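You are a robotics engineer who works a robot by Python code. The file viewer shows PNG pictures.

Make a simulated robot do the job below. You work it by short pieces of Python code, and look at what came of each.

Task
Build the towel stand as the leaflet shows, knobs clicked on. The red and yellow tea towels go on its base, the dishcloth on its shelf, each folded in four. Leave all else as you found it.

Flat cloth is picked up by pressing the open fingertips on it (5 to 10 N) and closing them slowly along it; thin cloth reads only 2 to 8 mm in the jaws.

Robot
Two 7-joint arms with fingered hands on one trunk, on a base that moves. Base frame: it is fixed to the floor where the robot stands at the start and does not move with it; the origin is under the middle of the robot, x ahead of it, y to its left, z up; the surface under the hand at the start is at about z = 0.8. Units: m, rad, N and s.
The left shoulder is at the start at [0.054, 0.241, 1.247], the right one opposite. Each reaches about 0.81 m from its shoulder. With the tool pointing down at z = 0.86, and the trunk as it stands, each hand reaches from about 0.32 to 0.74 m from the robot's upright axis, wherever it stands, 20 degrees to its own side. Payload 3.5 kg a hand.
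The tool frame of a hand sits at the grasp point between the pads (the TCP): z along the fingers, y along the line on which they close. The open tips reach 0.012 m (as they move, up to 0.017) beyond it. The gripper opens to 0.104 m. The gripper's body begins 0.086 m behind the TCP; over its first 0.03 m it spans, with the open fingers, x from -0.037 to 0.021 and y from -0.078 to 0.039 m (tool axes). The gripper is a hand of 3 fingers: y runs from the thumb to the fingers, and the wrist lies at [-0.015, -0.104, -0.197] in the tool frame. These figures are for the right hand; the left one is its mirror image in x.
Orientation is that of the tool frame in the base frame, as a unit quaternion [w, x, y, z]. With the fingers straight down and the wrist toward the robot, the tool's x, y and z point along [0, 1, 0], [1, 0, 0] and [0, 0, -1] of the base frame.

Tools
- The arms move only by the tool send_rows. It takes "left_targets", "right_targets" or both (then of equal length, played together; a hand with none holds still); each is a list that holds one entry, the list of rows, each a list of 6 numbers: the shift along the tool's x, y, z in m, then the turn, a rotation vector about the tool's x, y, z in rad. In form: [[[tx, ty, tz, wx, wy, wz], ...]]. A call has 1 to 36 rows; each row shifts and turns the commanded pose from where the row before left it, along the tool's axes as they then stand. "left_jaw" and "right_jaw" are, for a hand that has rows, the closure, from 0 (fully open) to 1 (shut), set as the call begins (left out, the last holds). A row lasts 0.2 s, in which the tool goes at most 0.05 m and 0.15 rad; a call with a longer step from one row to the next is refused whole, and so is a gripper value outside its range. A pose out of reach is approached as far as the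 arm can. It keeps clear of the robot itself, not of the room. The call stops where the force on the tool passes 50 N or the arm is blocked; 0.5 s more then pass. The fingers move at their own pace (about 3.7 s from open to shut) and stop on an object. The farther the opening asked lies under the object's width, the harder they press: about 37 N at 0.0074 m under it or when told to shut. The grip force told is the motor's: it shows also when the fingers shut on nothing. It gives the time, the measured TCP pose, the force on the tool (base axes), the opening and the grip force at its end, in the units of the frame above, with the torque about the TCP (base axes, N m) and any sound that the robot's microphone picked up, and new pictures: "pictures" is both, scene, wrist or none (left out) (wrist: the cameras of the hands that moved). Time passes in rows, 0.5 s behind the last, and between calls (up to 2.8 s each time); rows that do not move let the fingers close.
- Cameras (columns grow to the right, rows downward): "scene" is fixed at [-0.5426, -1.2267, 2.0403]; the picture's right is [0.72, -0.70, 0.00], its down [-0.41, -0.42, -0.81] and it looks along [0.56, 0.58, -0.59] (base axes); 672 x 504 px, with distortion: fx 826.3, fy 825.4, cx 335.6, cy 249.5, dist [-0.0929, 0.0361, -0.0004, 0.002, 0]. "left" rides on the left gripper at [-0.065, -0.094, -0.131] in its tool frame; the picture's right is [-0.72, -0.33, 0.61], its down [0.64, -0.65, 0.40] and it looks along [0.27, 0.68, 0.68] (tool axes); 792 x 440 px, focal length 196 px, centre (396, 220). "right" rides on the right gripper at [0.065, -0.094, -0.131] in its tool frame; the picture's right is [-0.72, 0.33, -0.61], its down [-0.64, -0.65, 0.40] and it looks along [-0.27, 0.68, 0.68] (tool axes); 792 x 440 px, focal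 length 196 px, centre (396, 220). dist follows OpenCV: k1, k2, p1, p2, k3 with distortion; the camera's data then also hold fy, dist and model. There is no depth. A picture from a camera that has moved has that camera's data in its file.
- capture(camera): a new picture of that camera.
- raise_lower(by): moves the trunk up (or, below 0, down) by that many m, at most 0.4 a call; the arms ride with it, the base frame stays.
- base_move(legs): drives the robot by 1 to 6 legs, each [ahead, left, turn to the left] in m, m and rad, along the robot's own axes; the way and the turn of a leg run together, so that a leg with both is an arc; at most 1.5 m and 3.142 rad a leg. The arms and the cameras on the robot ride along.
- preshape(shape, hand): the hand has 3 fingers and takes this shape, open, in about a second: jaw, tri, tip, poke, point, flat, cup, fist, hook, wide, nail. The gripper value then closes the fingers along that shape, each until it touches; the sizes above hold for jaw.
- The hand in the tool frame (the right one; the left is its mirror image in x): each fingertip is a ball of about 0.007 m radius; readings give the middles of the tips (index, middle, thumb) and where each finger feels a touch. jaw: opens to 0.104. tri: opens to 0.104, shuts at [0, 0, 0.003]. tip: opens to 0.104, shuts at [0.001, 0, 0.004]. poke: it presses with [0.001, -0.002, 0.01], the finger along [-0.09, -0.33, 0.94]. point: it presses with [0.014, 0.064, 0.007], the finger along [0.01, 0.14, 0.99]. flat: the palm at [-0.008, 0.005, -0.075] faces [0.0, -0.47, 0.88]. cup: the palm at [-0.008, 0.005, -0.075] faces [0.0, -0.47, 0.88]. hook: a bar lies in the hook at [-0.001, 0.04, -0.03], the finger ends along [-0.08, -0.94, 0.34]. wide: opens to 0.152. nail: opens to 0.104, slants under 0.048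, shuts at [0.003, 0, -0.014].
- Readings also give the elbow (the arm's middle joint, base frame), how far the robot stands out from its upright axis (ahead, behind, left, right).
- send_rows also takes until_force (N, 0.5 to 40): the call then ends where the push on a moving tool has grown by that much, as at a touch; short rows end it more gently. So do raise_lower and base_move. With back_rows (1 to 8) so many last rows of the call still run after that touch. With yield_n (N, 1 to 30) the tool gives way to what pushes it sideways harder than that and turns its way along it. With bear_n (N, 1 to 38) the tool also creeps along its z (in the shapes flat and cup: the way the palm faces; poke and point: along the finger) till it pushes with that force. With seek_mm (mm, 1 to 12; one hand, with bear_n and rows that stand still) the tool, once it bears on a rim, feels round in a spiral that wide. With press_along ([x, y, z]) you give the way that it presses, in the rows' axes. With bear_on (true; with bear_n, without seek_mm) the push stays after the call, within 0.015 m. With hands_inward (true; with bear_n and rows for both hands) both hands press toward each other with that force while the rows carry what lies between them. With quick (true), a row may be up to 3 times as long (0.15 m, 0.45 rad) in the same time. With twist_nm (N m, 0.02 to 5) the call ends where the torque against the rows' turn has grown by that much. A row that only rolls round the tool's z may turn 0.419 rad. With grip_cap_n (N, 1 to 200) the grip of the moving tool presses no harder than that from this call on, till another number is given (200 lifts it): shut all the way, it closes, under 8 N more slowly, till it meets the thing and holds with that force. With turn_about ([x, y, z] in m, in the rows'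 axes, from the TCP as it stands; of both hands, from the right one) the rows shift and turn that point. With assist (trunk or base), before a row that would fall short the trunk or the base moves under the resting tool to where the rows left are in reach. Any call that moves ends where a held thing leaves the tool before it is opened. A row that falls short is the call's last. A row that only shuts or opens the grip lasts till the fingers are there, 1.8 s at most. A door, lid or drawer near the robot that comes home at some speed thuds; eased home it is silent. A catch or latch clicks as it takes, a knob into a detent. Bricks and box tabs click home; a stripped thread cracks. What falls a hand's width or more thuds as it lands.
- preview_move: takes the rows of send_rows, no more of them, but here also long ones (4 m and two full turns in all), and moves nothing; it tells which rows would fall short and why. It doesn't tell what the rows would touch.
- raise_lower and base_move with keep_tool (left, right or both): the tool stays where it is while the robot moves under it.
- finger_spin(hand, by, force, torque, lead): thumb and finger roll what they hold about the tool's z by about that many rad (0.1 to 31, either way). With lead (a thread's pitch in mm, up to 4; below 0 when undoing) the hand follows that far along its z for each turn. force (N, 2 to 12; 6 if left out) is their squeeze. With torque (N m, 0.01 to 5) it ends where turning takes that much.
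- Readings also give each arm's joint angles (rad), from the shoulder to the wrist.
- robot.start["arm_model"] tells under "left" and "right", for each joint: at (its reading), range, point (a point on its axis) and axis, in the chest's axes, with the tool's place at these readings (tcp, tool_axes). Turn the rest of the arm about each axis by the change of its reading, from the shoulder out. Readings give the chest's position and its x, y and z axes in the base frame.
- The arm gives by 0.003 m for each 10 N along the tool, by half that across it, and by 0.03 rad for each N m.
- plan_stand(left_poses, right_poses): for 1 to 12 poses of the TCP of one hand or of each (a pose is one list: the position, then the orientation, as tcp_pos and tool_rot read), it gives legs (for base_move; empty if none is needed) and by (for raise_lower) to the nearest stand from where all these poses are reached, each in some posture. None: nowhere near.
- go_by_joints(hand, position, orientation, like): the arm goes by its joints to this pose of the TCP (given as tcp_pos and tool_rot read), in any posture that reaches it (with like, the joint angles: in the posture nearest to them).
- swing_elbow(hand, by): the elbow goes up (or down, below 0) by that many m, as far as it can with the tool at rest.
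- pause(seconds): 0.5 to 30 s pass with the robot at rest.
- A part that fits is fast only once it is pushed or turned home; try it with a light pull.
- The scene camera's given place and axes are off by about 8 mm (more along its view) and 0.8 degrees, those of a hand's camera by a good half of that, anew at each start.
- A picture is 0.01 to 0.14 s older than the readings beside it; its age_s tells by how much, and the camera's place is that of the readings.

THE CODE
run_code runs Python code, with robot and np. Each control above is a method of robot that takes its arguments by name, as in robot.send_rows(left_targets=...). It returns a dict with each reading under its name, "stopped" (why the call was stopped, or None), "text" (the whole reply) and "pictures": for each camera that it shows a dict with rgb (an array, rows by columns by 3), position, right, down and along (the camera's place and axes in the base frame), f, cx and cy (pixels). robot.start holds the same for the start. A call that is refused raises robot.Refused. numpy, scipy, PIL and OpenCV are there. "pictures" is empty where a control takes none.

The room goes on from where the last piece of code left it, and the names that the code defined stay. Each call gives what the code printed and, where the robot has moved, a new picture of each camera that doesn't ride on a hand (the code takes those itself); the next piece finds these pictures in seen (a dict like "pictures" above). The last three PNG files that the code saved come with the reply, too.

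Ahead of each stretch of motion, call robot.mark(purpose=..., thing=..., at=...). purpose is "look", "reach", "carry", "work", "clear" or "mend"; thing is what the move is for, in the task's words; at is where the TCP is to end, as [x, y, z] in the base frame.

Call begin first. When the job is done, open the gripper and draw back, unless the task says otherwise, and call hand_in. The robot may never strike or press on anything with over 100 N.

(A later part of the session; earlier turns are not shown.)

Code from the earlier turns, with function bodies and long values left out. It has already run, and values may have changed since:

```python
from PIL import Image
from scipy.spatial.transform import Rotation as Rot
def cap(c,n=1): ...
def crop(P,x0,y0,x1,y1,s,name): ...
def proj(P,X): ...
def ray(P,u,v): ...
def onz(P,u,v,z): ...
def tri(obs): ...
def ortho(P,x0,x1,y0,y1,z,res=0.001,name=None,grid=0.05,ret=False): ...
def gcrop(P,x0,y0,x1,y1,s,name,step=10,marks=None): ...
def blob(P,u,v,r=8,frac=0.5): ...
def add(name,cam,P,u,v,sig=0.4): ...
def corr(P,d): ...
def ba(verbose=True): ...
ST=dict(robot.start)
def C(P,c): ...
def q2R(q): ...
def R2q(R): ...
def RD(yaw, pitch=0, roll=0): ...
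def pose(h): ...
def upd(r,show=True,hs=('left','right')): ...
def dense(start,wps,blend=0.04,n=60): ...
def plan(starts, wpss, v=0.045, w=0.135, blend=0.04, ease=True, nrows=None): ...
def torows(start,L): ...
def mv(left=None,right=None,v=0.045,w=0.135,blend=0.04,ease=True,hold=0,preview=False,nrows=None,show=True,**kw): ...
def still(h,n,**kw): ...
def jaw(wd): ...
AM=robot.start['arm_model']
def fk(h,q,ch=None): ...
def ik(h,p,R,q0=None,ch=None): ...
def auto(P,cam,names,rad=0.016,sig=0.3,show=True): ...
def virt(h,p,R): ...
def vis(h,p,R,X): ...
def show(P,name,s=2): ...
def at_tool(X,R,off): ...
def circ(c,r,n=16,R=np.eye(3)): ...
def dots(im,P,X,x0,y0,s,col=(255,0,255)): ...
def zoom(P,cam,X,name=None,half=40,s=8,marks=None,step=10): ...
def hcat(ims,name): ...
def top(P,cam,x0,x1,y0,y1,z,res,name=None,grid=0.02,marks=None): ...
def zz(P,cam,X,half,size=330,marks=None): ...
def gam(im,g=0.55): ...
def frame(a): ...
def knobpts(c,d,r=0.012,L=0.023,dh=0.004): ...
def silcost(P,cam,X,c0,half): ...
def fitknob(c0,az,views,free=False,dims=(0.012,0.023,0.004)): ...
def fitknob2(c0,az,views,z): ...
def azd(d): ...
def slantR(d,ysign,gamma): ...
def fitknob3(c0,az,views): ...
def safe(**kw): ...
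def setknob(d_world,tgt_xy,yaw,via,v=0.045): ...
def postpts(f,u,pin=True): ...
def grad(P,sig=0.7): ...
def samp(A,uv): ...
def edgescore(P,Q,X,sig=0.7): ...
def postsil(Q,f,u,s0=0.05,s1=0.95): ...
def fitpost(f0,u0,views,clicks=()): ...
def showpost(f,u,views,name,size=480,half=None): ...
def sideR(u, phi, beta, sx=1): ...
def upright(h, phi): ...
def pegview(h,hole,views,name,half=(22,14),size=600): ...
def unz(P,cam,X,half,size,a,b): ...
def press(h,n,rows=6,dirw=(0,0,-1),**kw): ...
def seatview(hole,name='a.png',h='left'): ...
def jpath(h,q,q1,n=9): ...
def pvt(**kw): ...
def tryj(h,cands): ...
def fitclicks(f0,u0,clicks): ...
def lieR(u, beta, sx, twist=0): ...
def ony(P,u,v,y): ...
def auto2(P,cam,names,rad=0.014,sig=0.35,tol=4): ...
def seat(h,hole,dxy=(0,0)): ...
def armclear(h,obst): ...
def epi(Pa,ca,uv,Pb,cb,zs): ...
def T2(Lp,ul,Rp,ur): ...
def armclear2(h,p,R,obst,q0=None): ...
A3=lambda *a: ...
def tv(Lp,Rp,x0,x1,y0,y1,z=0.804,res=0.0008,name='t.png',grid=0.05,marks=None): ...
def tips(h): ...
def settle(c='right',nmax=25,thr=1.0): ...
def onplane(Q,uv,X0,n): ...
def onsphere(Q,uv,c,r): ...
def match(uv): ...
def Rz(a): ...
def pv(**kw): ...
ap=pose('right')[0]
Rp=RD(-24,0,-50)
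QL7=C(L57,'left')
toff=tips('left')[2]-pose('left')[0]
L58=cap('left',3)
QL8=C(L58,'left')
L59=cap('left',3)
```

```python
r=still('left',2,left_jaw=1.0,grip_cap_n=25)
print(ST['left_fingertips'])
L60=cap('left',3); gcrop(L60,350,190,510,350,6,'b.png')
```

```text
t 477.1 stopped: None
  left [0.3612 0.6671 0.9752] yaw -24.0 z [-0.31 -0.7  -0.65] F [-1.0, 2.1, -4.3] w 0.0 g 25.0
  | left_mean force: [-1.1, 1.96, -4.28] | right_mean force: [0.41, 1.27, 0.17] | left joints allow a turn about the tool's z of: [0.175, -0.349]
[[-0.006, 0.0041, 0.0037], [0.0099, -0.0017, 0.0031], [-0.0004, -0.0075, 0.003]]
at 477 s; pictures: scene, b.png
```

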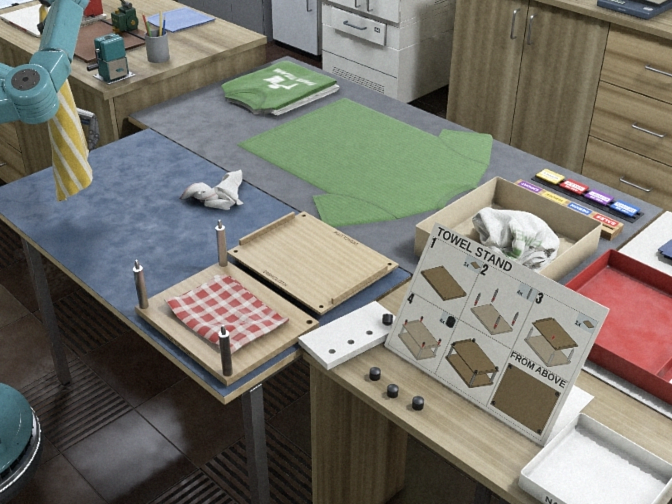

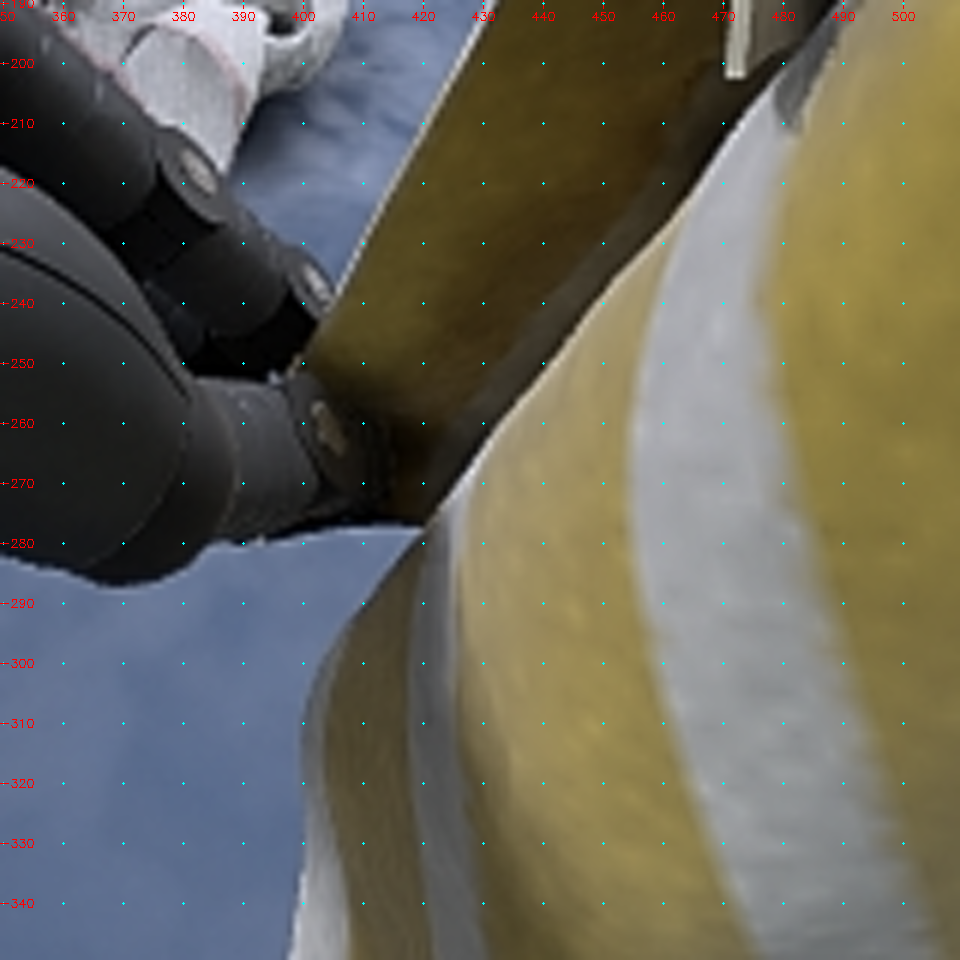

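```python
print(ST['right_joint angles'],ST['left_joint angles'],ST['chest position'],ST['robot x, y, heading'])
cp=np.array(ST['chest position']); cR=np.array(ST['chest axes']).T
def chain(h,poses,q0,ch=None,pr=True):
    q=np.array(q0,float); out=[]
    for p,R in poses:
        q,e,ea,pts=ik(h,np.array(p,float),R,q,ch); out.append(q)
        fa=pts[5]-pts[3]
        if pr: print(np.round(p,3),np.round(q,2),round(e,4),round(ea,3),'elbow',np.round(pts[3],2),'forearm down %.0f'%np.degrees(np.arcsin(-fa[2]/np.linalg.norm(fa))))
    return out
yR=0.463
for dx,dz in [(-0.075,0),(-0.075,-0.08)]:
    ch=(cp+[dx,0,dz],cR); print('chest shift',dx,dz)
    for yaw,roll in [(0,-25),(-20,-25)]:
        P=[((0.40,yR,1.175),RD(yaw,10,roll)),((0.385,yR,1.12),RD(yaw,10,roll)),((0.19,yR,0.93),RD(yaw,0,roll)),((0.375-0.115,yR,0.825),RD(yaw,-12,roll))]
        chain('right',P,[1.0,0.6,-0.6,1.4,0.5-np.pi,1.6,0.5-np.pi],ch)
```

```text
[1.656, 0.646, -1.169, 1.454, 2.417, -0.794, -1.199] [1.314, 0.169, -2.026, 0.644, 0.033, 0.62, 2.477] [-0.2002, 0.6772, 1.3332] [-0.22, 0.6765, -0.001]
chest shift -0.075 0
[0.4   0.463 1.175] [ 1.37  0.26 -1.03  1.06 -2.83  1.4  -2.63] 0.0 0.0 elbow [0.04 0.38 1.27] forearm down -13
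[0.385 0.463 1.12 ] [ 1.3   0.32 -1.14  1.16 -2.83  1.37 -2.5 ] 0.0 0.0 elbow [0.03 0.37 1.25] forearm down -7
[0.19  0.463 0.93 ] [ 1.08  0.6  -1.61  1.75 -2.83  1.51 -1.95] 0.0 0.0 elbow [-0.03  0.29  1.2 ] forearm down 17
[0.26  0.463 0.825] [ 1.02  0.23 -1.55  0.84 -2.62  1.07 -2.31] 0.0 0.0 elbow [-0.01  0.4   1.16] forearm down 29
[0.4   0.463 1.175] [ 1.52  0.03 -1.18  0.63 -2.83  1.47 -2.37] 0.0 0.0 elbow [0.05 0.45 1.31] forearm down -6
[0.385 0.463 1.12 ] [ 1.41  0.11 -1.25  0.8  -2.83  1.49 -2.26] 0.0 0.0 elbow [0.04 0.43 1.28] forearm down -1
[0.19  0.463 0.93 ] [ 0.99  0.46 -1.43  1.58 -2.83  1.75 -1.83] 0.0 0.0 elbow [-0.02  0.33  1.17] forearm down 11
[0.26  0.463 0.825] [ 1.01  0.   -1.35  0.42 -2.69  1.13 -2.22] 0.0 0.0 elbow [-0.    0.46  1.16] forearm down 29
chest shift -0.075 -0.08
[0.4   0.463 1.175] [ 1.49  0.2  -0.92  1.   -2.83  1.5  -2.76] 0.0 0.0 elbow [0.04 0.4  1.23] forearm down -22
[0.385 0.463 1.12 ] [ 1.38  0.29 -0.99  1.17 -2.83  1.5  -2.65] 0.0 0.0 elbow [0.04 0.37 1.2 ] forearm down -18
[0.19  0.463 0.93 ] [ 0.99  0.63 -1.27  1.92 -2.83  1.72 -2.18] 0.0 0.0 elbow [-0.04  0.28  1.11] forearm down -2
[0.26  0.463 0.825] [ 1.    0.36 -1.28  1.18 -2.72  1.36 -2.43] 0.0 0.0 elbow [-0.01  0.36  1.09] forearm down 13
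[0.4   0.463 1.175] [ 1.66 -0.03 -1.1   0.51 -2.83  1.51 -2.51] 0.0 0.0 elbow [0.04 0.47 1.28] forearm down -13
[0.385 0.463 1.12 ] [ 1.52  0.1  -1.16  0.81 -2.83  1.6  -2.38] 0.0 0.0 elbow [0.05 0.43 1.23] forearm down -10
[0.19  0.463 0.93 ] [ 1.01  0.48 -1.24  1.75 -2.83  1.95 -1.98] 0.0 0.0 elbow [-0.02  0.32  1.1 ] forearm down -3
[0.26  0.463 0.825] [ 1.02  0.22 -1.22  0.96 -2.74  1.49 -2.22] 0.0 0.0 elbow [-0.    0.4   1.09] forearm down 13
at 477 s; pictures: none, as the robot has not moved
```

```python
aT=np.array([0.015,0.104,0.197]); aT/=np.linalg.norm(aT)
def axisR(yaw,az,dip):
    # right hand: hand axis (wrist->TCP) dips by dip toward heading az; yaw is the spin about it (as for a vertical axis)
    R0=RD(yaw,-27.8,-3.9); a0=R0@aT
    a=np.array([np.cos(np.radians(dip))*np.cos(np.radians(az)),np.cos(np.radians(dip))*np.sin(np.radians(az)),-np.sin(np.radians(dip))])
    v=np.cross(a0,a); return Rot.from_rotvec(v/np.linalg.norm(v)*np.arccos(a0@a)).as_matrix()@R0
print(RD(0,-27.8,-3.9)@aT)
q0=ST['right_joint angles']
PA=[((0.30,0.60,1.32),RD(125,25,-30)),((0.29,0.55,1.20),axisR(150,25,55)),((0.28,0.52,1.10),axisR(185,10,62)),((0.28,0.52,1.10),axisR(205,10,62))]
qs=chain('right',PA,q0)
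qf=qs[-1]+np.array([0,0,0,0,-np.pi,-2*qs[-1][5],np.pi])
PB=[((0.28,0.52,1.10),axisR(205,10,62)),((0.30,0.52,1.12),axisR(260,10,65)),((0.33,0.50,1.15),axisR(310,5,65)),((0.38,0.463,1.19),RD(-10,5,-10)),((0.41,0.463,1.165),RD(-10,5,-10)),((0.19,0.463,0.93),RD(-10,5,-10))]
print('flipped'); qs2=chain('right',PB,qf)
ch=(cp+[0,0,-0.08],cR); print('lower trunk'); chain('right',[((0.41,0.463,1.165),RD(-10,5,-10)),((0.19,0.463,0.93),RD(-10,5,-10)),((0.28,0.463,0.95),RD(-10,-5,-10)),((0.375,0.463,0.825),RD(-10,-12,-10))],qs2[-2],ch);
```

```text
[-0.00064856  0.00701502 -0.99997518]
[0.3  0.6  1.32] [ 1.62  0.56 -1.18  1.14  2.47 -1.38 -1.6 ] 0.0 0.0 elbow [0.09 0.3  1.34] forearm down -19
[0.29 0.55 1.2 ] [ 1.61  0.77 -1.39  2.    1.36 -1.21 -1.45] 0.0 0.0 elbow [0.06 0.25 1.34] forearm down -10
[0.28 0.52 1.1 ] [ 1.57  0.76 -1.63  1.99  1.24 -1.28 -2.01] 0.0 0.0 elbow [0.06 0.25 1.32] forearm down 4
[0.28 0.52 1.1 ] [ 1.61  0.76 -1.68  1.99  1.24 -1.31 -2.34] 0.0 0.0 elbow [0.06 0.25 1.33] forearm down 6
flipped
[0.28 0.52 1.1 ] [ 1.61  0.76 -1.68  1.99 -1.9   1.31  0.81] 0.0 0.0 elbow [0.06 0.25 1.33] forearm down 6
[0.3  0.52 1.12] [ 1.75  0.7  -1.77  1.86 -1.85  1.37 -0.2 ] 0.0 0.0 elbow [0.07 0.26 1.36] forearm down 7
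[0.33 0.5  1.15] [ 1.87  0.67 -1.85  1.73 -1.89  1.3  -1.14] 0.0 0.0 elbow [0.07 0.27 1.39] forearm down 7
[0.38  0.463 1.19 ] [ 2.    0.55 -1.98  1.57 -2.01  1.24 -1.89] 0.0 0.0 elbow [0.08 0.3  1.42] forearm down 9
[0.41  0.463 1.165] [ 1.92  0.48 -1.99  1.41 -2.02  1.17 -1.94] 0.0 0.0 elbow [0.09 0.32 1.4 ] forearm down 11
[0.19  0.463 0.93 ] [ 1.43  0.67 -2.19  2.1  -2.8   1.46 -1.17] 0.0 0.0 elbow [0.06 0.27 1.27] forearm down 33
lower trunk
[0.41  0.463 1.165] [ 2.04  0.47 -1.92  1.35 -1.9   1.26 -2.08] 0.0 0.0 elbow [0.08 0.32 1.36] forearm down 1
[0.19  0.463 0.93 ] [ 1.62  0.74 -2.12  2.28 -2.62  1.54 -1.25] 0.0 0.0 elbow [0.06 0.25 1.24] forearm down 25
[0.28  0.463 0.95 ] [ 1.68  0.68 -1.97  1.85 -2.24  1.29 -1.66] 0.0 0.0 elbow [0.07 0.27 1.26] forearm down 21
[0.375 0.463 0.825] [ 1.36  0.32 -1.9   0.92 -2.05  0.95 -2.13] 0.0 0.0 elbow [0.1  0.37 1.17] forearm down 27
at 477 s; pictures: none, as the robot has not moved
```

```python
print(AM['left']['at'])
WR=[(A3(0.31,0.60,1.28),RD(125,28,-35)),(A3(0.33,0.55,1.17),axisR(150,30,42)),(A3(0.35,0.52,1.10),axisR(180,15,42))]
WL=[(A3(0.37,0.72,1.0),RD(-20,0,-35)),(A3(0.37,0.78,1.06),RD(-12,5,-10)),(A3(0.36,0.80,1.11),RD(-5,8,15))]
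chain('right',WR,ST['right_joint angles']); chain('left',WL,ST['left_joint angles'])
print(pv(left=WL,right=WR,v=0.035,w=0.11))
```

```text
[1.70571, 0.51173, -1.20428, 1.73433, 1.06256, -1.68581, 1.09397]
[0.31 0.6  1.28] [ 1.49  0.61 -1.14  1.21  2.48 -1.26 -1.71] 0.0 0.0 elbow [0.08 0.29 1.31] forearm down -15
[0.33 0.55 1.17] [ 1.33  0.82 -1.26  1.97  1.12 -0.97 -1.55] 0.0 0.0 elbow [0.04 0.23 1.28] forearm down -9
[0.35 0.52 1.1 ] [ 1.34  0.8  -1.49  1.92  0.83 -1.01 -1.95] 0.0 0.0 elbow [0.04 0.24 1.27] forearm down 4
[0.37 0.72 1.  ] [ 1.6   0.31 -2.29  1.07 -0.01  0.29  2.6 ] 0.0 0.0 elbow [0.11 0.99 1.31] forearm down 34
[0.37 0.78 1.06] [ 1.91  0.36 -2.54  1.33 -0.41  0.07  2.97] 0.0262 0.183 elbow [0.1  1.01 1.39] forearm down 37
[0.36 0.8  1.11] [ 1.92  0.2  -2.54  0.89 -0.61  0.53  2.97] 0.0992 0.473 elbow [0.11 0.96 1.4 ] forearm down 19
left hand would fall short: row 12, 13, 14, 15, 16, 17, 18, 19, 20, 21, 22 (row 12: joint 3, 7 at its end (1 is at the shoulder); short by 0.008 m and 0.052 rad; another
at 477 s; pictures: scene
```

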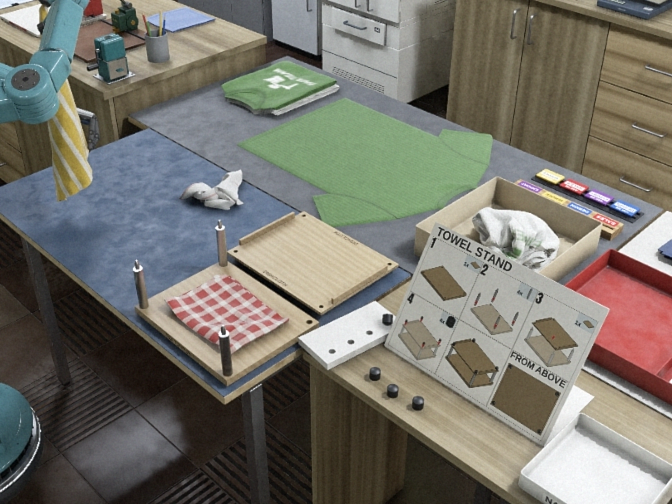

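```python
def jpath(h,qa,qb,other,n=9,ch=None):
    qa=np.array(qa,float); qb=np.array(qb,float); a=aT*[1 if h=='right' else -1,1,1]
    for t in np.linspace(0,1,n):
        p,R,pts=fk(h,qa+(qb-qa)*t,ch); ax_=R@a
        print('%.2f'%t,np.round(p,3),'dist %.3f'%np.linalg.norm(p-other),'axis az %.0f dip %.0f'%(np.degrees(np.arctan2(ax_[1],ax_[0])),np.degrees(np.arcsin(-ax_[2]))),'x',np.round(R[:,0],2))
WR=[(A3(0.32,0.62,1.28),RD(125,30,-38)),(A3(0.34,0.60,1.17),axisR(150,50,36)),(A3(0.35,0.58,1.10),axisR(175,45,36))]
Rl0=pose('left')[1]
WL=[(A3(0.37,0.72,0.98),Rl0),(A3(0.37,0.78,1.0),RD(-18,0,-45)),(A3(0.37,0.83,1.02),RD(-15,0,-42))]
qs=chain('right',WR,ST['right_joint angles']); ql=chain('left',WL,ST['left_joint angles'])
print(pv(left=WL,right=WR,v=0.035,w=0.11))
qB=chain('right',[((0.33,0.56,1.10),axisR(200,30,70))],[1.9,0.7,-2.0,1.9,-1.9,0.7,1.0])[0]
jpath('right',qs[-1],qB,WL[-1][0])
qL=chain('left',[((0.37,0.85,1.10),RD(-5,8,15))],[1.2,0.5,-1.2,1.6,0.9,-1.1,0.9])[0]
jpath('left',ql[-1],qL,WR[-1][0])
```

```text
[0.32 0.62 1.28] [ 1.46  0.57 -1.12  1.2   2.48 -1.2  -1.74] 0.0 0.0 elbow [0.09 0.3  1.3 ] forearm down -14
[0.34 0.6  1.17] [ 1.33  0.77 -1.28  1.8   1.5  -0.72 -1.81] 0.0 0.0 elbow [0.05 0.25 1.27] forearm down -6
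[0.35 0.58 1.1 ] [ 1.26  0.79 -1.41  1.75  1.36 -0.62 -2.26] 0.0 0.0 elbow [0.04 0.24 1.25] forearm down 5
[0.37 0.72 0.98] [ 1.32  0.25 -2.02  0.6   0.03  0.73  2.45] 0.0 0.0 elbow [0.1  0.97 1.23] forearm down 29
[0.37 0.78 1.  ] [ 1.46  0.49 -2.09  0.98  0.    0.5   2.49] 0.0 0.0 elbow [0.09 1.04 1.27] forearm down 31
[0.37 0.83 1.02] [ 1.56  0.61 -2.16  1.11 -0.03  0.45  2.52] 0.0 0.0 elbow [0.08 1.07 1.3 ] forearm down 31
OK
[0.33 0.56 1.1 ] [ 1.8   0.52 -1.92  1.56 -1.41  1.11  0.59] 0.0 0.0 elbow [0.09 0.31 1.37] forearm down 13
0.00 [0.35 0.58 1.1 ] dist 0.263 axis az 45 dip 36 x [ 0.2  -0.74 -0.64]
0.12 [0.393 0.588 1.152] dist 0.277 axis az 37 dip 23 x [ 0.24 -0.68 -0.69]
0.25 [0.404 0.615 1.208] dist 0.288 axis az 40 dip 10 x [ 0.38 -0.56 -0.74]
0.38 [0.386 0.654 1.246] dist 0.287 axis az 49 dip 3 x [ 0.53 -0.41 -0.74]
0.50 [0.348 0.692 1.252] dist 0.271 axis az 62 dip 4 x [ 0.61 -0.3  -0.73]
0.62 [0.309 0.711 1.222] dist 0.242 axis az 74 dip 14 x [ 0.63 -0.29 -0.72]
0.75 [0.287 0.697 1.168] dist 0.216 axis az 80 dip 32 x [ 0.61 -0.44 -0.66]
0.88 [0.294 0.644 1.117] dist 0.223 axis az 75 dip 54 x [ 0.55 -0.69 -0.47]
1.00 [0.33 0.56 1.1 ] dist 0.284 axis az 30 dip 70 x [ 0.4  -0.91 -0.11]
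[0.37 0.85 1.1 ] [ 1.33  0.57 -1.35  1.68  0.54 -1.41  0.94] 0.0 0.0 elbow [0.08 1.06 1.26] forearm down -4
0.00 [0.37 0.83 1.02] dist 0.263 axis az -69 dip 38 x [ 0.19  0.72 -0.67]
0.12 [0.401 0.807 1.036] dist 0.242 axis az -58 dip 34 x [ 0.27  0.75 -0.61]
0.25 [0.426 0.795 1.053] dist 0.233 axis az -47 dip 31 x [ 0.29  0.81 -0.52]
0.38 [0.443 0.793 1.067] dist 0.234 axis az -37 dip 31 x [ 0.25  0.87 -0.42]
0.50 [0.45  0.797 1.078] dist 0.240 axis az -27 dip 32 x [ 0.18  0.94 -0.3 ]
0.62 [0.445 0.807 1.085] dist 0.246 axis az -18 dip 35 x [ 0.1   0.98 -0.18]
0.75 [0.43 0.82 1.09] dist 0.253 axis az -9 dip 40 x [ 0.04  1.   -0.04]
0.88 [0.404 0.834 1.094] dist 0.260 axis az 0 dip 46 x [0.02 0.99 0.11]
1.00 [0.37 0.85 1.1 ] dist 0.271 axis az 11 dip 53 x [0.05 0.97 0.26]
at 477 s; pictures: scene
```

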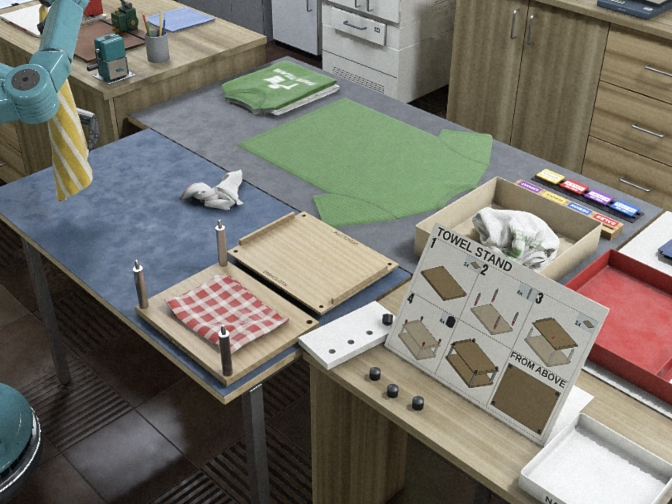

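```python
robot.mark(purpose='mend',thing='yellow tea towel (take the twist out)',at=WR[-1][0].tolist())
r=safe(left=WL,right=WR,v=0.035,w=0.11)
print(ST['right_joint angles'],ST['left_joint angles'])
L61=cap('left',1); R61=cap('right',1); S61=cap('scene',2)
Image.fromarray(np.vstack([L61['rgb'],R61['rgb']])).save('a.png'); gcrop(S61,0,0,200,240,4,'c.png',20)
```

```text
t 481.5 stopped: None
  left [0.3696 0.8301 1.0206] yaw -15.0 z [-0.17 -0.65 -0.74] F [-1.0, 2.2, -3.8] w 0.0 g 25.6
  right [0.3493 0.5802 1.0995] yaw 131.1 z [ 0.87  0.43 -0.23] F [-0.2, 1.8, 2.2] w 0.0 g 24.9
  | left joints allow a turn about the tool's z of: [0.524, -0.349] | right joints allow a turn about the tool's z of: [2.793, -2.967]
[1.333, 0.796, -1.515, 1.761, 1.375, -0.567, -2.218] [1.562, 0.616, -2.155, 1.119, -0.04, 0.452, 2.531]
at 482 s; pictures: scene, a.png, c.png
```

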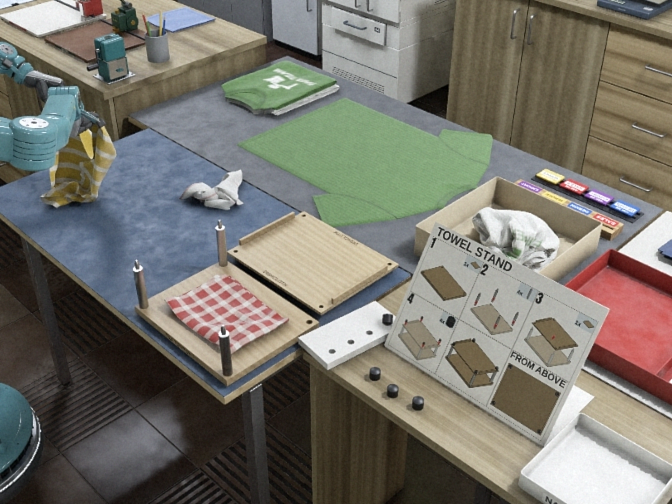

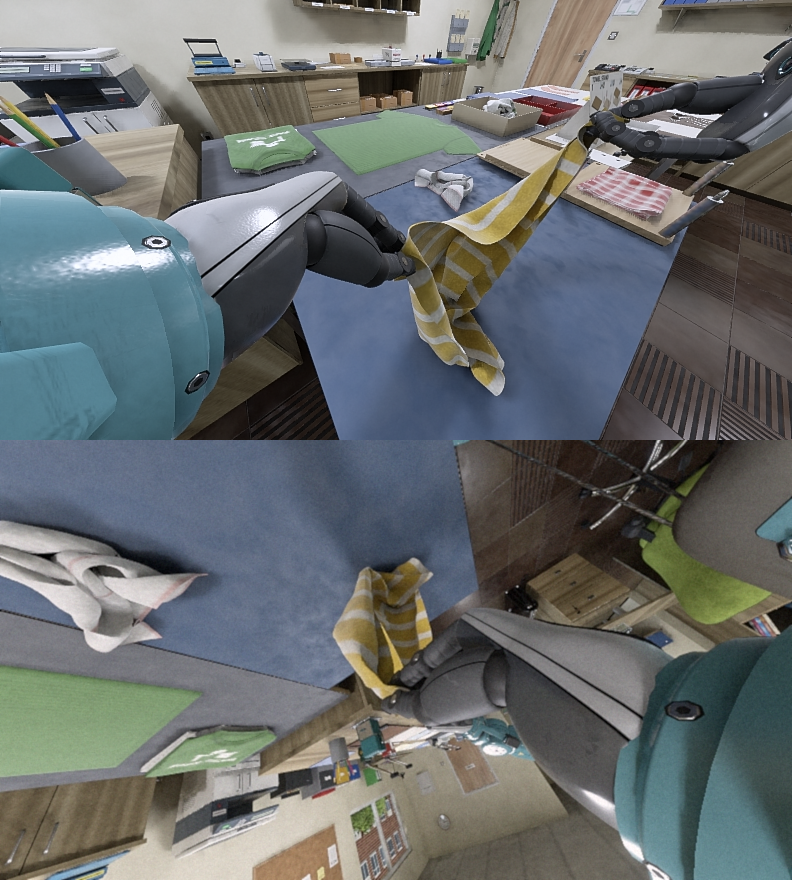

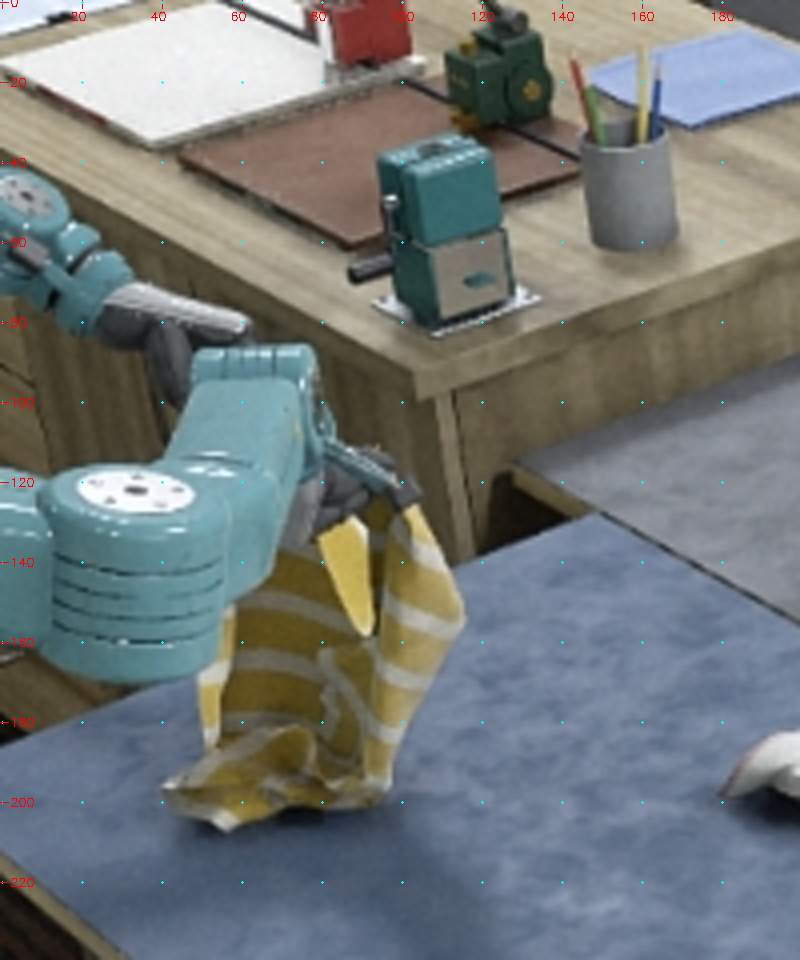

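```python
L61=cap('left',3); R61=cap('right',3)
gcrop(L61,390,90,660,400,4,'a.png',20); gcrop(R61,310,100,470,300,5,'b.png',20)
```

```text
at 482 s; pictures: a.png, b.png
```

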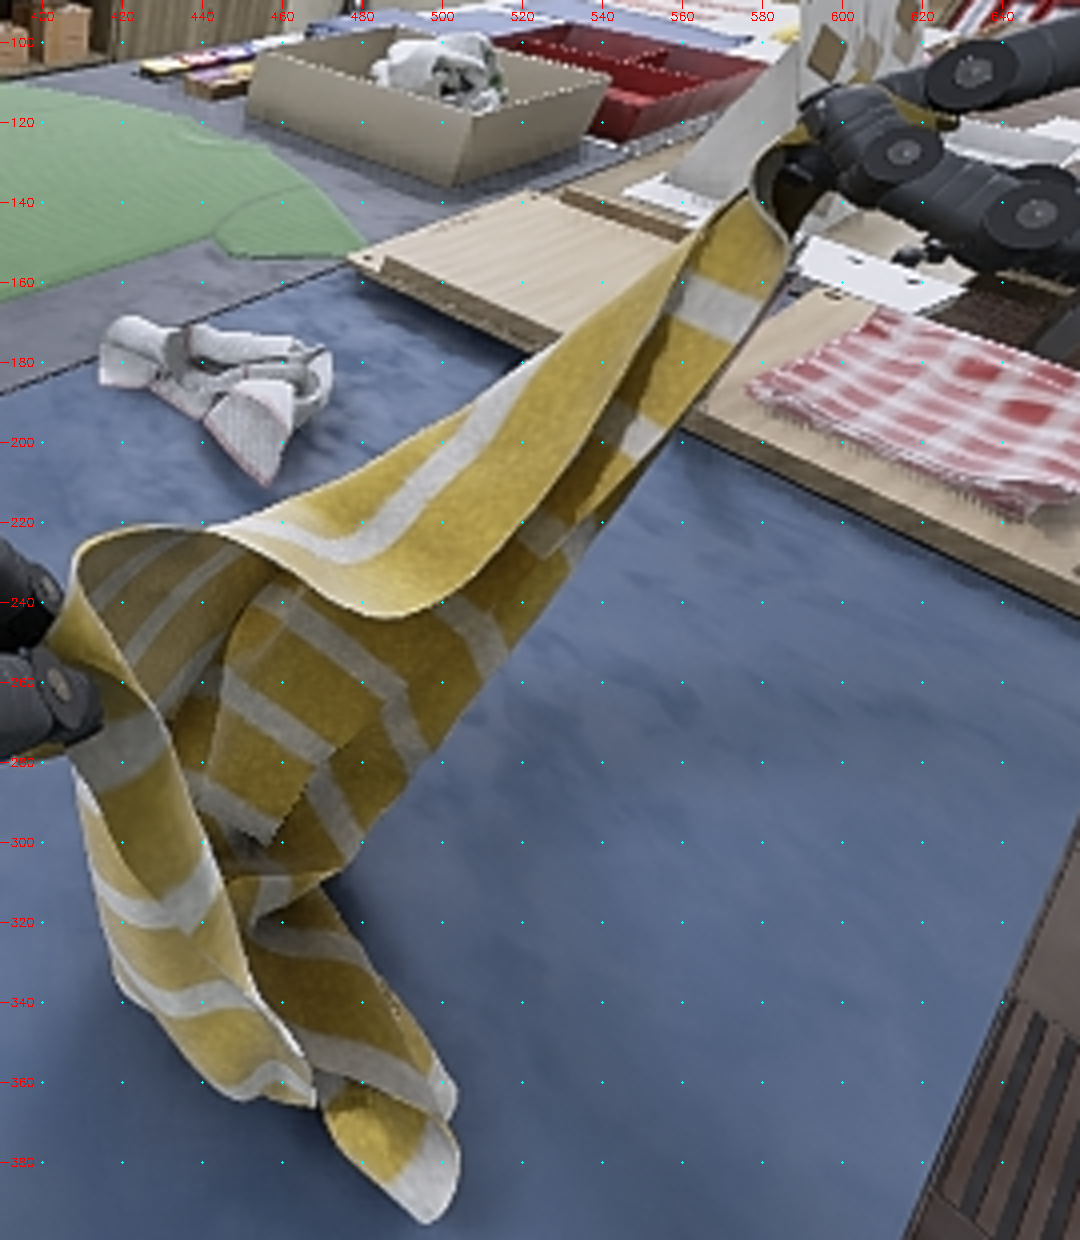

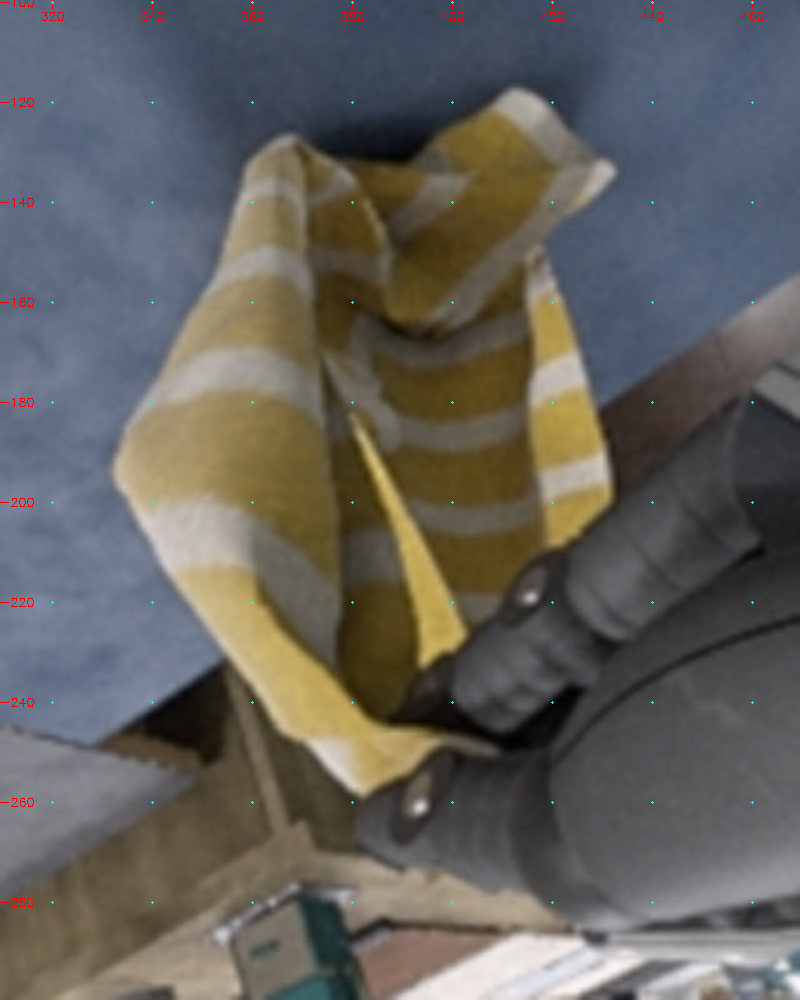

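```python
pL=A3(0.37,0.86,1.12); RL_=RD(-5,8,15)
qL=chain('left',[(pL,RL_)],[1.2,0.5,-1.2,1.6,0.9,-1.1,0.9])[0]
pR=A3(0.34,0.59,1.14); RR_=axisR(205,40,62)
qB=chain('right',[(pR,RR_)],[1.9,0.6,-2.0,1.7,-1.7,0.7,0.8])[0]
jpath('right',ST['right_joint angles'],qB,pL)
robot.mark(purpose='mend',thing='yellow tea towel (take the twist out)',at=pL.tolist())
upd(robot.go_by_joints(hand='left',position=pL.tolist(),orientation=R2q(RL_),like=qL.tolist()),hs=('left',)); print(ST['left_joint angles'])
```

```text
[0.37 0.86 1.12] [ 1.36  0.6  -1.33  1.7   0.59 -1.43  0.91] 0.0 0.0 elbow [0.08 1.06 1.27] forearm down -6
[0.34 0.59 1.14] [ 1.87  0.53 -1.91  1.58 -1.36  1.    0.5 ] 0.0 0.0 elbow [0.09 0.31 1.39] forearm down 11
0.00 [0.349 0.581 1.1  ] dist 0.281 axis az 45 dip 36 x [ 0.2  -0.74 -0.64]
0.12 [0.389 0.59  1.155] dist 0.273 axis az 38 dip 23 x [ 0.26 -0.68 -0.68]
0.25 [0.4   0.616 1.211] dist 0.262 axis az 41 dip 11 x [ 0.4  -0.57 -0.72]
0.38 [0.384 0.653 1.252] dist 0.246 axis az 49 dip 4 x [ 0.54 -0.44 -0.72]
0.50 [0.351 0.688 1.264] dist 0.225 axis az 61 dip 4 x [ 0.64 -0.33 -0.7 ]
0.62 [0.317 0.708 1.243] dist 0.203 axis az 72 dip 13 x [ 0.67 -0.31 -0.68]
0.75 [0.298 0.7   1.201] dist 0.193 axis az 77 dip 29 x [ 0.66 -0.42 -0.62]
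0.88 [0.306 0.659 1.157] dist 0.214 axis az 71 dip 47 x [ 0.62 -0.64 -0.46]
1.00 [0.34 0.59 1.14] dist 0.272 axis az 40 dip 62 x [ 0.5  -0.85 -0.17]
Traceback (most recent call last):
  File "code212", line 7, in <module>
    upd(robot.go_by_joints(hand='left',position=pL.tolist(),orientation=R2q(RL_),like=qL.tolist()),hs=('left',)); print(ST['left_joint angles'])
        ~~~~~~~~~~~~~~~~~~^^^^^^^^^^^^^^^^^^^^^^^^^^^^^^^^^^^^^^^^^^^^^^^^^^^^^^^^^^^^^^^^^^^^^^^^
Refused: it found no way there; nothing moved
at 482 s; pictures: scene
```

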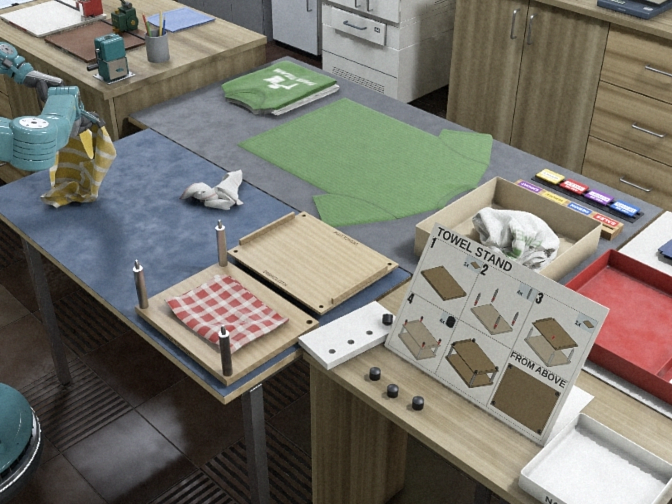

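```python
def goq(h,q):
    p,R,_=fk(h,np.array(q,float))
    try:
        upd(robot.go_by_joints(hand=h,position=p.tolist(),orientation=R2q(R),like=list(map(float,q))),hs=(h,)); print(ST[h+'_joint angles']); return True
    except robot.Refused as ex:
        print('refused',np.round(p,3),ex); return False
qc=np.array(ST['left_joint angles'])
c1=chain('left',[((0.39,0.86,1.09),RD(-8,10,-5))],[1.4,0.6,-1.6,1.5,0.4,-0.8,1.4])[0]
c2=chain('left',[((0.40,0.87,1.06),RD(-10,8,-20))],[1.5,0.6,-1.9,1.4,0.1,-0.4,2.0])[0]
for c in (c1,c2): jpath('left',qc,c,pose('right')[0],5)
ok=goq('left',c1) or goq('left',c2)
```

```text
[0.39 0.86 1.09] [ 1.51  0.75 -1.64  1.61  0.86 -0.82  1.04] 0.0 0.0 elbow [0.06 1.1  1.3 ] forearm down 8
[0.4  0.87 1.06] [ 1.49  0.77 -1.74  1.39  1.39 -0.46  0.65] 0.0 0.0 elbow [0.05 1.11 1.3 ] forearm down 15
0.00 [0.369 0.83  1.02 ] dist 0.263 axis az -69 dip 38 x [ 0.19  0.72 -0.67]
0.25 [0.416 0.817 1.059] dist 0.250 axis az -52 dip 31 x [ 0.27  0.76 -0.59]
0.50 [0.439 0.828 1.083] dist 0.264 axis az -38 dip 31 x [ 0.22  0.86 -0.46]
0.75 [0.431 0.845 1.09 ] dist 0.277 axis az -27 dip 39 x [ 0.14  0.95 -0.28]
1.00 [0.39 0.86 1.09] dist 0.283 axis az -21 dip 51 x [ 0.15  0.98 -0.09]
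0.00 [0.369 0.83  1.02 ] dist 0.263 axis az -69 dip 38 x [ 0.19  0.72 -0.67]
0.25 [0.417 0.83  1.058] dist 0.262 axis az -54 dip 30 x [ 0.27  0.73 -0.62]
0.50 [0.443 0.852 1.073] dist 0.288 axis az -41 dip 30 x [ 0.22  0.82 -0.53]
0.75 [0.438 0.87  1.068] dist 0.305 axis az -36 dip 37 x [ 0.16  0.9  -0.42]
1.00 [0.4  0.87 1.06] dist 0.297 axis az -42 dip 47 x [ 0.21  0.92 -0.34]
refused [0.39 0.86 1.09] it found no way there; nothing moved
refused [0.4  0.87 1.06] it found no way there; nothing moved
at 482 s; pictures: scene
```

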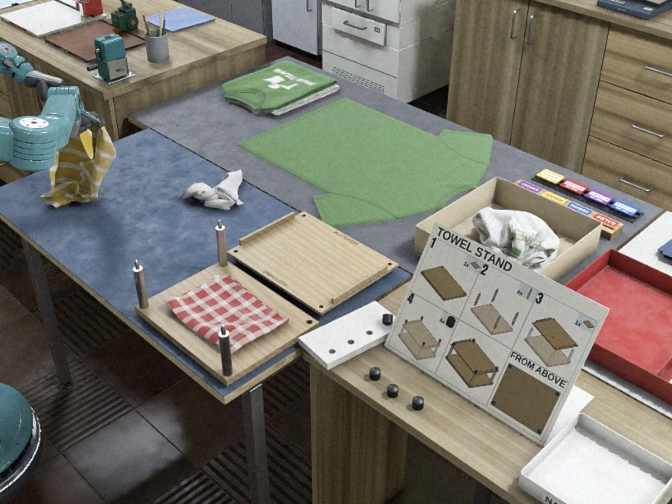

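```python
def qposes(h,qs,per=0.12):
    # poses along joint way-points qs (starting at the present joints), spaced by tool motion
    q0=np.array(ST[h+'_joint angles'],float); p0,R0=pose(h); f0,F0,_=fk(h,q0)
    Q=[q0]+[np.array(q,float) for q in qs]; D=[]
    for a,b in zip(Q[:-1],Q[1:]):
        for t in np.linspace(0,1,101)[1:]:
            p,R,_=fk(h,a+(b-a)*t); D.append((p+p0-f0,R0@F0.T@R))
    out=[]; last=(p0,R0)
    for i,(p,R) in enumerate(D):
        if np.linalg.norm(p-last[0])>per*0.3 or Rot.from_matrix(last[1].T@R).magnitude()>per or i==len(D)-1:
            out.append((p,R)); last=(p,R)
    return out
def pvrows(**kw):
    t=robot.preview_move(**{h+'_targets':[torows(pose(h),L)] for h,L in kw.items()})['text']
    return 'OK' if 'every row is in reach' in t else ' | '.join(l[:260] for l in t.split('\n') if 'fall short' in l)
for mid in ([1.56,0.65,-2.1,1.2,0.0,-0.3,2.4],[1.56,0.65,-2.1,1.2,0.5,-0.3,1.9]):
    PLs=qposes('left',[mid,qL]); print(len(PLs),pvrows(left=PLs))
PLs=qposes('left',[qL]); print(len(PLs),pvrows(left=PLs))
```

```text
13 OK
12 OK
12 OK
at 482 s; pictures: scene
```

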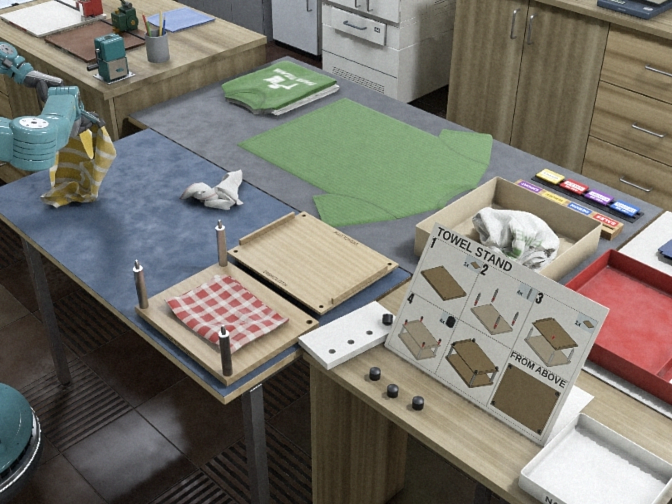

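```python
SP=[(A3(0.34,0.57,1.14),axisR(245,20,70)),(A3(0.35,0.54,1.15),axisR(290,10,72)),(A3(0.36,0.51,1.17),axisR(325,5,68)),(A3(0.38,0.48,1.19),RD(-10,5,-10))]
qn=np.array(ST['right_joint angles'])
opts={'line':[qB],
 'mid1':[[1.55,0.7,-1.7,1.7,0.0,-0.25,-0.8],[1.6,0.68,-1.75,1.7,-0.1,0.25,-0.75],qB],
 'mid2':[[1.45,0.75,-1.6,1.7,0.4,-0.25,-1.2],[1.5,0.75,-1.65,1.7,0.2,0.25,-1.1],qB],
 'mid3':[[1.55,0.7,-1.7,1.7,-0.4,-0.25,-0.4],[1.6,0.68,-1.75,1.7,-0.5,0.25,-0.35],qB]}
for k,v in opts.items():
    P=qposes('right',v); print(k,len(P),'maxz %.2f'%max(p[2] for p,R in P),pvrows(right=P+SP))
```

```text
line 17 maxz 1.26 OK
mid1 19 maxz 1.24 OK
mid2 20 maxz 1.26 OK
mid3 19 maxz 1.25 OK
at 482 s; pictures: scene
```

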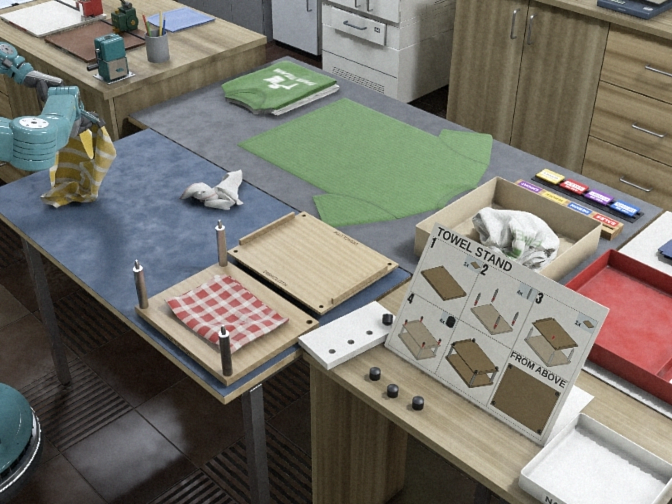

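```python
PR=qposes('right',opts['mid1'])
for per in np.arange(0.12,0.05,-0.002):
    PLs=qposes('left',[qL],per)
    if len(PLs)>=len(PR)-1: break
PLs=PLs+[PLs[-1]]*(len(PR)-len(PLs)); print(len(PLs),len(PR),min(np.linalg.norm(a[0]-b[0]) for a,b in zip(PLs,PR)),max(np.linalg.norm(a[0]-b[0]) for a,b in zip(PLs,PR)))
t=pvrows(left=PLs+[PLs[-1]]*4,right=PR+SP); print(t)
if t=='OK':
    robot.mark(purpose='mend',thing='yellow tea towel (take the twist out)',at=pR.tolist())
    upd(robot.send_rows(left_targets=[torows(pose('left'),PLs)],right_targets=[torows(pose('right'),PR)]))
    print(ST['right_joint angles'],ST['left_joint angles'])
    L62=cap('left',2); show(L62,'a.png',2)
```

```text
19 19 0.20754988679807929 0.27313602439034357
OK
t 486.0 stopped: None
  left [0.3699 0.8607 1.12  ] yaw -4.7 z [ 0.16  0.25 -0.96] F [1.9, 0.3, -0.2] w 0.0 g 24.4
  right [0.3405 0.5896 1.1402] yaw -163.3 z [ 0.66  0.5  -0.56] F [0.2, 1.4, 0.9] w 0.0 g 25.8
  | left joints allow a turn about the tool's z of: [1.92, -1.92] | right joints allow a turn about the tool's z of: [3.491, -1.92]
[2.251, 0.244, -2.555, 1.578, -0.614, 0.59, 0.108] [1.955, 0.506, -2.154, 1.7, 0.904, -1.056, 1.347]
at 487 s; pictures: scene, a.png
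```

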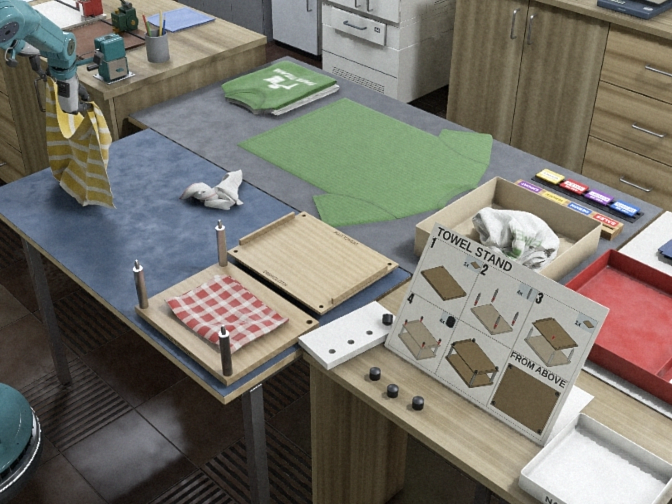

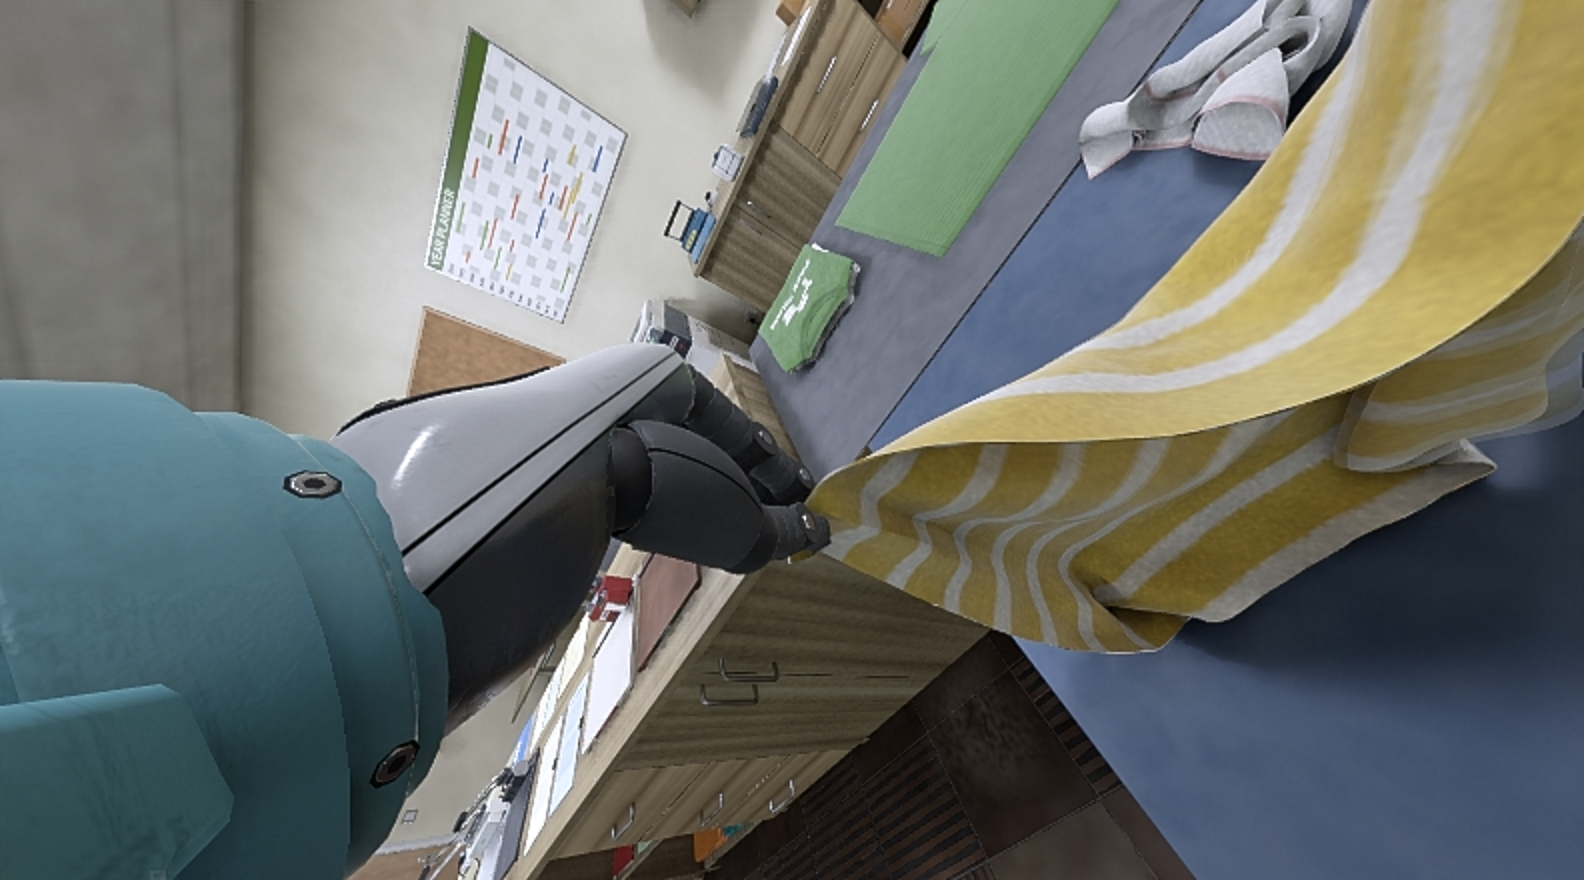

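```python
WR=[(A3(0.34,0.58,1.14),axisR(245,20,70)),(A3(0.35,0.56,1.15),axisR(290,10,72)),(A3(0.37,0.52,1.17),axisR(325,0,68)),(A3(0.41,0.466,1.18),RD(-5,5,-18))]
WL=[(A3(0.37,0.86,1.13),RD(-5,8,15)),(A3(0.37,0.86,1.15),RD(-5,8,17)),(A3(0.38,0.87,1.17),RD(-2,6,20)),(A3(0.41,0.888,1.18),RD(0,5,25))]
robot.mark(purpose='work',thing='yellow tea towel',at=WR[-1][0].tolist())
r=safe(left=WL,right=WR,w=0.125)
print(ST['right_joint angles'],ST['left_joint angles'])
settle('left',30); L63=cap('left',2); R63=cap('right',2); S63=cap('scene',2)
Image.fromarray(np.vstack([L63['rgb'],R63['rgb']])).resize((1584,1760)).save('a.png'); gcrop(S63,0,0,200,240,4,'c.png',20)
```

```text
t 492.9 stopped: None
  left [0.4106 0.8878 1.1797] yaw -0.3 z [ 0.08  0.42 -0.9 ] F [1.9, 0.8, 0.2] w 0.0 g 25.3
  right [0.4086 0.4668 1.1807] yaw -5.1 z [ 0.06 -0.32 -0.95] F [-1.3, 0.2, 0.5] w 0.0 g 25.4
  | left joints allow a turn about the tool's z of: [1.396, -1.222] | right joints allow a turn about the tool's z of: [1.222, -0.524]
[2.049, 0.379, -2.176, 1.398, -1.929, 1.124, -1.995] [2.009, 0.37, -2.128, 1.396, 1.129, -1.18, 1.042]
settled after 2 t None 0
at 495 s; pictures: scene, a.png, c.png
```

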